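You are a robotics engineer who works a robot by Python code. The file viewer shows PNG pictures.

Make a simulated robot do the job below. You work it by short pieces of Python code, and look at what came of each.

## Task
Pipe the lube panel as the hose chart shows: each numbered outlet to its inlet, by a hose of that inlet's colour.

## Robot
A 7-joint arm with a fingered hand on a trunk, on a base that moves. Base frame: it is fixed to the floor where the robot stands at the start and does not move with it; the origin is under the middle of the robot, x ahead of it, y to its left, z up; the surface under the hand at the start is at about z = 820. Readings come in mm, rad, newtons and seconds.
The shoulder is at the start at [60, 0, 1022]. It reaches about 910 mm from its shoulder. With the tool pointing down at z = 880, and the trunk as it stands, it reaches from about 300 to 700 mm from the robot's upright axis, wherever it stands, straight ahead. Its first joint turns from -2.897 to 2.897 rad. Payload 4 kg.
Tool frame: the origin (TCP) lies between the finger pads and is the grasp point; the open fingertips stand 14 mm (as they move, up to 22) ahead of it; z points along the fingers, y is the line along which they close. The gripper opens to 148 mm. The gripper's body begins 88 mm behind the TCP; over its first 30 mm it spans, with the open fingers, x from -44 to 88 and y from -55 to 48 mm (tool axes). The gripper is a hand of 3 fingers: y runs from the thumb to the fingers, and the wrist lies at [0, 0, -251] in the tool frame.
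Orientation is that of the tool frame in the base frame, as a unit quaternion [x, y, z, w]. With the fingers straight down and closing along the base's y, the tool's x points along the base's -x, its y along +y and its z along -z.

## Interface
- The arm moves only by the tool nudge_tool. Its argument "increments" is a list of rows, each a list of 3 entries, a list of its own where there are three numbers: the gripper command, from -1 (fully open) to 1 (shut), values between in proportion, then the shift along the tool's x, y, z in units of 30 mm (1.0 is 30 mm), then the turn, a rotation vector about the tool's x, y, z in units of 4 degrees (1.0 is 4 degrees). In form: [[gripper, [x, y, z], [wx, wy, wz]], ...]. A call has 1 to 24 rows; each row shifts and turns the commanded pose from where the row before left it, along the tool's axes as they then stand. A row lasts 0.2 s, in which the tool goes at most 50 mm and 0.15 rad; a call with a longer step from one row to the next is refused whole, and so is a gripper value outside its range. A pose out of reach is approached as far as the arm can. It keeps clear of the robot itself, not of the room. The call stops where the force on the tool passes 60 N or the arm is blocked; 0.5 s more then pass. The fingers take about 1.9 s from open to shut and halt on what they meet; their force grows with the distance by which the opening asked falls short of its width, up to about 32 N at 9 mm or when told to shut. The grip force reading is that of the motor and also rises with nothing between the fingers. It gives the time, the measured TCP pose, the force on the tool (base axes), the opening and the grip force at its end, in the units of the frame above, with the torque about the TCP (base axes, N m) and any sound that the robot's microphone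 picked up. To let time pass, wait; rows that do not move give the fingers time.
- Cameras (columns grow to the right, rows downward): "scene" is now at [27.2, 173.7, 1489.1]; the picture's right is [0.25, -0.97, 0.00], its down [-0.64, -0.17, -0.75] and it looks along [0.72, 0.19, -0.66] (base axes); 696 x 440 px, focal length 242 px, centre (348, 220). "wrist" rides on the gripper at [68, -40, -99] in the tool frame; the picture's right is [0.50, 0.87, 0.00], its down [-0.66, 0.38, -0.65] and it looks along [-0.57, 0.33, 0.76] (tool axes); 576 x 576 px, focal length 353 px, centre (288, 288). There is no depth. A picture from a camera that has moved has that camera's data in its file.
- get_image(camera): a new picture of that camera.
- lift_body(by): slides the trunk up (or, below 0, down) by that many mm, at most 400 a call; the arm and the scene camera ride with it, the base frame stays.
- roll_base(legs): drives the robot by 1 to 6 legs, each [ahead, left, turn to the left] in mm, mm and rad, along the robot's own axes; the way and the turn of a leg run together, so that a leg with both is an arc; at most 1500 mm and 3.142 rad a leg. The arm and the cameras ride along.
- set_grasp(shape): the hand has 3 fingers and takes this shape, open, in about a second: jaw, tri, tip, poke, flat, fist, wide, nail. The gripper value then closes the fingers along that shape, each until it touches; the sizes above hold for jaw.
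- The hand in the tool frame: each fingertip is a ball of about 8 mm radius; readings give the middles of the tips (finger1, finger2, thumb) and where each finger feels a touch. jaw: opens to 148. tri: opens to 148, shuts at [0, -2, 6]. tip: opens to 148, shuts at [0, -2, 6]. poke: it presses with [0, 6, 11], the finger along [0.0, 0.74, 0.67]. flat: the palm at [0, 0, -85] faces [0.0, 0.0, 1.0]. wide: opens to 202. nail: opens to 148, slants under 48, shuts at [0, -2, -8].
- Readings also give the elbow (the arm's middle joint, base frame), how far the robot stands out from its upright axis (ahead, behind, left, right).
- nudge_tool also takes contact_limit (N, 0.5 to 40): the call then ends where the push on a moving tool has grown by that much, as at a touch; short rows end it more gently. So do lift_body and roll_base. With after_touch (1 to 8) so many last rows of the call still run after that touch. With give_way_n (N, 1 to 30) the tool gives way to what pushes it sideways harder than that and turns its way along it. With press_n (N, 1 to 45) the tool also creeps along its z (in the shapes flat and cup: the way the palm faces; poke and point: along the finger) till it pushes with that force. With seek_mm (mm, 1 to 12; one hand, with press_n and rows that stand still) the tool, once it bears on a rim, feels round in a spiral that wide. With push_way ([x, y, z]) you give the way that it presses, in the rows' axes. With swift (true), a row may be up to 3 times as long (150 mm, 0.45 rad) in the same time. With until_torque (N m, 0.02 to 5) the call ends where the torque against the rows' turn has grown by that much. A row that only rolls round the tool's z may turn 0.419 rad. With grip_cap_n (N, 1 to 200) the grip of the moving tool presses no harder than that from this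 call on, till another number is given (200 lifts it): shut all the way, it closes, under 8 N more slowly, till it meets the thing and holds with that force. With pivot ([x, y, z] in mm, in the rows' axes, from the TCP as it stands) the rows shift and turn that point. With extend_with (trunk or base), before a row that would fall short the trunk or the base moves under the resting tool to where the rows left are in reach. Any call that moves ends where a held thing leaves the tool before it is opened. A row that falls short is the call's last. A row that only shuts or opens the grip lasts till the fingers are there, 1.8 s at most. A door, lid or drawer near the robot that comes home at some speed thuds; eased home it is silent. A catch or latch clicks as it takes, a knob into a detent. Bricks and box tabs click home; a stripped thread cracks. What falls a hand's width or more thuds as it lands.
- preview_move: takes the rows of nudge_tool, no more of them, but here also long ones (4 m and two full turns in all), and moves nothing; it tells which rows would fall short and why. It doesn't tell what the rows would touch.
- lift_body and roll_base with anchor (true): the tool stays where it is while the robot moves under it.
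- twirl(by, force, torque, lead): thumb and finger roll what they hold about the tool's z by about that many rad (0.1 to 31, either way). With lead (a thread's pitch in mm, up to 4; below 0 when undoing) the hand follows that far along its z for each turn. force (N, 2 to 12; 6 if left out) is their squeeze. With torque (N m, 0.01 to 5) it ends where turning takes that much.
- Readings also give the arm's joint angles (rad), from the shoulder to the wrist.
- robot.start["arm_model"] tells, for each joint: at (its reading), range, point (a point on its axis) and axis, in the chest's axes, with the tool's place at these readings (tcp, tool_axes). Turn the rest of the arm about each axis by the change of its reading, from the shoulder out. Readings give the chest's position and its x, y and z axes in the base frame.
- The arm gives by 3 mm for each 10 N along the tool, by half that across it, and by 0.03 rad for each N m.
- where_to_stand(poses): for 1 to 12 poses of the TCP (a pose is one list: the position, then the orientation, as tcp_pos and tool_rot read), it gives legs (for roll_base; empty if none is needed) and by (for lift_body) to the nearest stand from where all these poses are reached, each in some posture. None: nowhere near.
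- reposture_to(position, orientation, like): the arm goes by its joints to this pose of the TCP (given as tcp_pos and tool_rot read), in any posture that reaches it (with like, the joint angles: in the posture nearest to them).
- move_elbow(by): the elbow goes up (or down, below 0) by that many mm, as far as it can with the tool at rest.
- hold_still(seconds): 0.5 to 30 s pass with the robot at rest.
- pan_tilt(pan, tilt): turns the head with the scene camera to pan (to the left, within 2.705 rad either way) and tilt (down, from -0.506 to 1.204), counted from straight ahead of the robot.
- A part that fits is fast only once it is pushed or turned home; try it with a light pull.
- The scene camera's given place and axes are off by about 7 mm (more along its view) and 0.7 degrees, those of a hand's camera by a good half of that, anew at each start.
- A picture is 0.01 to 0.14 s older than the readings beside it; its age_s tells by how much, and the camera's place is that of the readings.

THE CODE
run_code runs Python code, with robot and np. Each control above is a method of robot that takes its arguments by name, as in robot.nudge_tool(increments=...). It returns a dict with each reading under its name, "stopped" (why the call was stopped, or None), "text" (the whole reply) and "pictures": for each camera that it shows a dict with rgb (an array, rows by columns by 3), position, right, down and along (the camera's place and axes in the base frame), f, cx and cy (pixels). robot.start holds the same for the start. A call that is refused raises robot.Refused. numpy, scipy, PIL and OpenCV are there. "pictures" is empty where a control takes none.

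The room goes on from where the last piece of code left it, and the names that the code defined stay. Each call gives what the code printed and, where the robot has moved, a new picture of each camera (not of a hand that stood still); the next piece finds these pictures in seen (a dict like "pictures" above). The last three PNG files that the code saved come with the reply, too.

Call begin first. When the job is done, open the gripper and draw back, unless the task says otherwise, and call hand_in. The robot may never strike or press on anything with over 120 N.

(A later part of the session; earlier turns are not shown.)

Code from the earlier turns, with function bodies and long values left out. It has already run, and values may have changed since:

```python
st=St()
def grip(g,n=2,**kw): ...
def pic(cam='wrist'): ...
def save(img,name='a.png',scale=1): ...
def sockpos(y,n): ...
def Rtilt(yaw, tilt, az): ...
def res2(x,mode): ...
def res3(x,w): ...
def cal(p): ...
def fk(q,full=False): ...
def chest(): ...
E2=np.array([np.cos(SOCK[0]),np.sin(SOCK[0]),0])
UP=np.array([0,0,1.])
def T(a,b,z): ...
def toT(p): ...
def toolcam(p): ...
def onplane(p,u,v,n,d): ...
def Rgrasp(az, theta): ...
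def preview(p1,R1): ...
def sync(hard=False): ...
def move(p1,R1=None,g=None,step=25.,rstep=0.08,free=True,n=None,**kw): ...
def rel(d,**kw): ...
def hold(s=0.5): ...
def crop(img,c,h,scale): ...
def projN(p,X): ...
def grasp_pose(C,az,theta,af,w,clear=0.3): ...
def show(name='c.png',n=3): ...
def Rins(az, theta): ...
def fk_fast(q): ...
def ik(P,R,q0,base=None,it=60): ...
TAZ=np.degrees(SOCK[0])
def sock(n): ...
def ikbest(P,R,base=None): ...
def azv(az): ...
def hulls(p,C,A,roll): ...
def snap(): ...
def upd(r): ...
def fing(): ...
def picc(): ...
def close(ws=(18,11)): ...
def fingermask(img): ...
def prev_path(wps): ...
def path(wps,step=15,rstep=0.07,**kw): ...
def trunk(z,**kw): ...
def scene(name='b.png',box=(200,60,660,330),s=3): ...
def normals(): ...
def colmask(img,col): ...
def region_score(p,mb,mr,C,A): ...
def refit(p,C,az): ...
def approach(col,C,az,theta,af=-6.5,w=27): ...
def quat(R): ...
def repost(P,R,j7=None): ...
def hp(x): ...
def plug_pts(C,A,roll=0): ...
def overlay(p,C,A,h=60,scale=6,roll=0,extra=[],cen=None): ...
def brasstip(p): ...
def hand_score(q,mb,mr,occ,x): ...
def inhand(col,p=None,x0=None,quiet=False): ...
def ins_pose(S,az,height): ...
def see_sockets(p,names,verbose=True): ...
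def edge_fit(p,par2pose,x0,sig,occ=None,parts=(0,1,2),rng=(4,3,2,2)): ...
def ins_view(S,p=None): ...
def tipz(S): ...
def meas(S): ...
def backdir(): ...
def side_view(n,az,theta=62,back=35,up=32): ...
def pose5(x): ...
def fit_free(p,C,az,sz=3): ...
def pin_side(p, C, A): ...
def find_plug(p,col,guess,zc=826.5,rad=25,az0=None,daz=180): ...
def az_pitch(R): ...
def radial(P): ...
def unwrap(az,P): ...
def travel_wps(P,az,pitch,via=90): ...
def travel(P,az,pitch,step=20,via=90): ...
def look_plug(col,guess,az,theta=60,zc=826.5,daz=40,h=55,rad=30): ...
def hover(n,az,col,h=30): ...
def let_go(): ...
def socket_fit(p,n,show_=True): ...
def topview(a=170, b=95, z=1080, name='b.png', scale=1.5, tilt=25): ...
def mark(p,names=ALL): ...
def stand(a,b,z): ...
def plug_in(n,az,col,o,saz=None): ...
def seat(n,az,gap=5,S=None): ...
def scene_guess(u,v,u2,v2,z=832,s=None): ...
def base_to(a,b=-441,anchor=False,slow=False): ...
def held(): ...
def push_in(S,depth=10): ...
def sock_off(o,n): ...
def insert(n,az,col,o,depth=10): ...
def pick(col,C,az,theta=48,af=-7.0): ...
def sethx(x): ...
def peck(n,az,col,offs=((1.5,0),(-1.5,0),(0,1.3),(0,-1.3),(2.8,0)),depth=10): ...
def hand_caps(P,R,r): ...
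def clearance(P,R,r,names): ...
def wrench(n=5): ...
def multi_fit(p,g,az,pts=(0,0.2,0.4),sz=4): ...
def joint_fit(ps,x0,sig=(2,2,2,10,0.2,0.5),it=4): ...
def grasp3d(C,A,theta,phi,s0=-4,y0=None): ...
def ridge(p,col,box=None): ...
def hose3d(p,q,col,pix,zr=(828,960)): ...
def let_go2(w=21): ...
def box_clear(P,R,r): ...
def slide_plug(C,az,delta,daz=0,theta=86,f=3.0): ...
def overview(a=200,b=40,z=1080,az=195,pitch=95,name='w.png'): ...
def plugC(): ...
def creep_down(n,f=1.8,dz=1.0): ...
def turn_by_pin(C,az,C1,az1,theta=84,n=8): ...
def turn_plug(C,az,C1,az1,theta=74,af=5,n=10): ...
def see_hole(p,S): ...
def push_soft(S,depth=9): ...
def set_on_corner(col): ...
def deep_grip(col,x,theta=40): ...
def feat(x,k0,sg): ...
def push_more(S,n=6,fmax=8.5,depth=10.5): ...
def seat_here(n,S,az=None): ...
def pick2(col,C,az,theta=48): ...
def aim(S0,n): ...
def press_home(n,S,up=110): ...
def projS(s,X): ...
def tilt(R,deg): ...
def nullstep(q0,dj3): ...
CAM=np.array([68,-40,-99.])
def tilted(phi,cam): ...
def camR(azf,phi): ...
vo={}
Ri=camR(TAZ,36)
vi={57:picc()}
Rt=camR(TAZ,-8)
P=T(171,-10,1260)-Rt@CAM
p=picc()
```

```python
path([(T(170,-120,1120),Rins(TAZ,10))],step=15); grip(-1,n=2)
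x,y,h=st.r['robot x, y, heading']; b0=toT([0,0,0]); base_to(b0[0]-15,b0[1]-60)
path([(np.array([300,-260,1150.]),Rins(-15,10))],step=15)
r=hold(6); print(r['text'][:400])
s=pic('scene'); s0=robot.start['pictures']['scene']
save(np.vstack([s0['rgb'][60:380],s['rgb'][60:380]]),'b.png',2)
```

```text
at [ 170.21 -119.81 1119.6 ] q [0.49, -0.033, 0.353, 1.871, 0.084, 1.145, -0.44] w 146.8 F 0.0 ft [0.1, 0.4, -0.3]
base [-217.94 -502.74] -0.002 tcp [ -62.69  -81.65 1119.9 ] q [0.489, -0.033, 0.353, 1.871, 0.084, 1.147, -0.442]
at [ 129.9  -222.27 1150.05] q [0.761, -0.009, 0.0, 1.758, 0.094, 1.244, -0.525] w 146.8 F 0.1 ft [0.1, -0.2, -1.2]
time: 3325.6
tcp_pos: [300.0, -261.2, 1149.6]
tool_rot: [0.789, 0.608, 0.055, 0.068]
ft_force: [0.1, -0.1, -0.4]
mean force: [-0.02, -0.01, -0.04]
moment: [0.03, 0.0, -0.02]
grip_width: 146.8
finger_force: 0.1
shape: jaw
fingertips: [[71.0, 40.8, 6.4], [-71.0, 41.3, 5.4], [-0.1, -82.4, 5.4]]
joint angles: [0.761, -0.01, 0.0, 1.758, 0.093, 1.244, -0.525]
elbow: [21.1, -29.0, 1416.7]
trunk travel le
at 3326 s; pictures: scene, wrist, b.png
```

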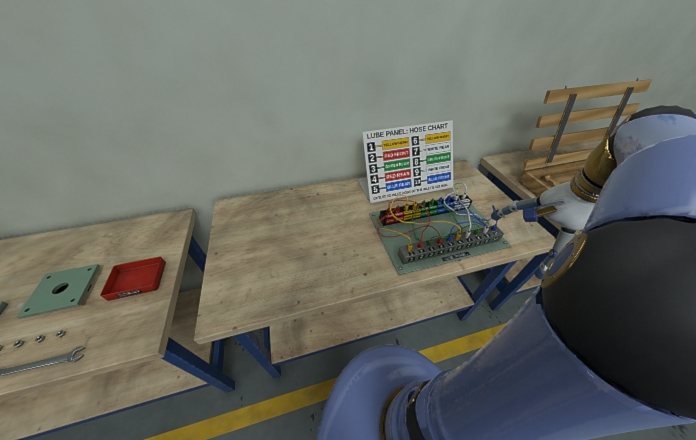

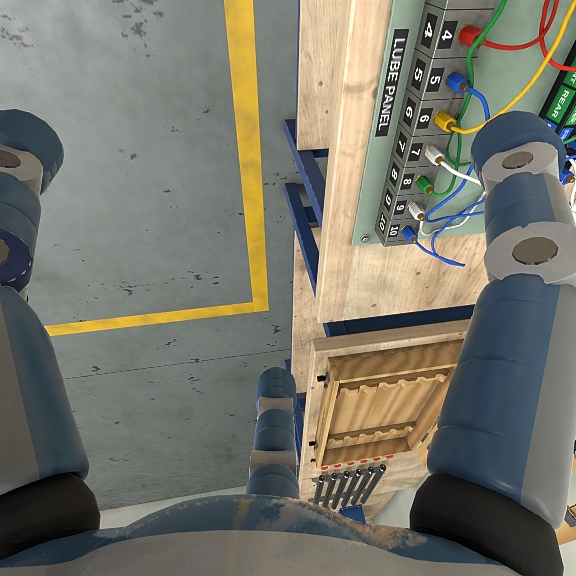

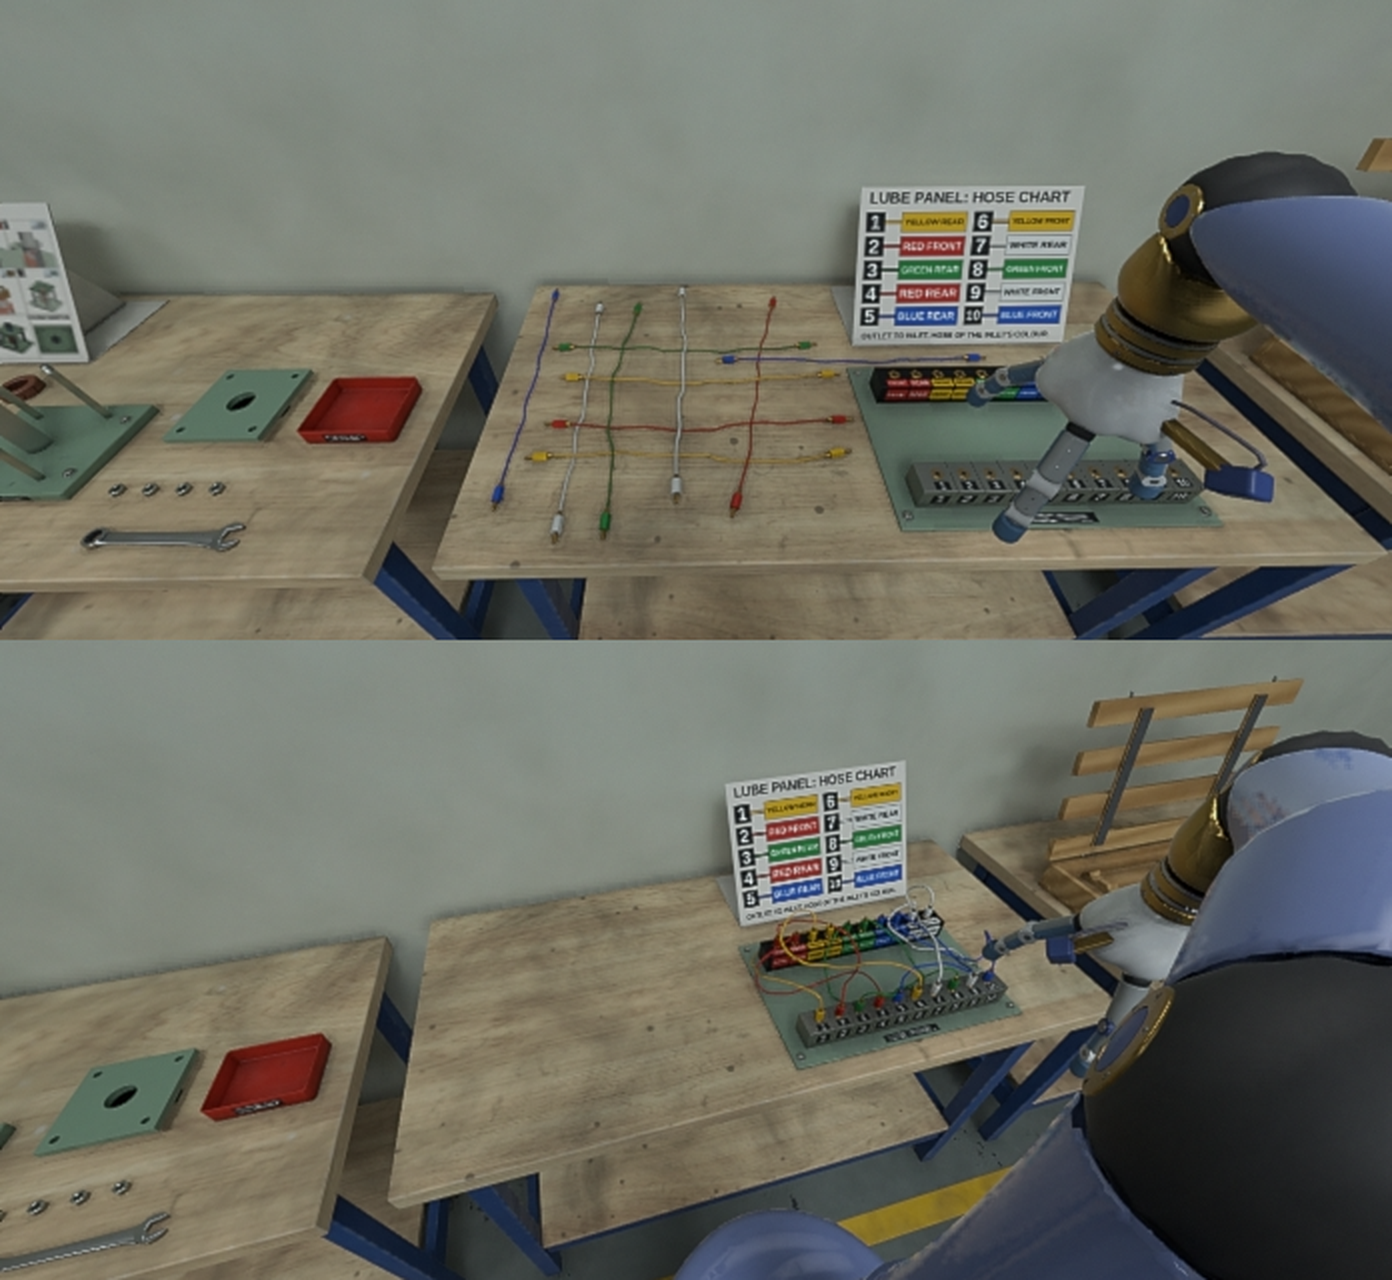

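Request:
hand_in()

```text
Handed in.
```

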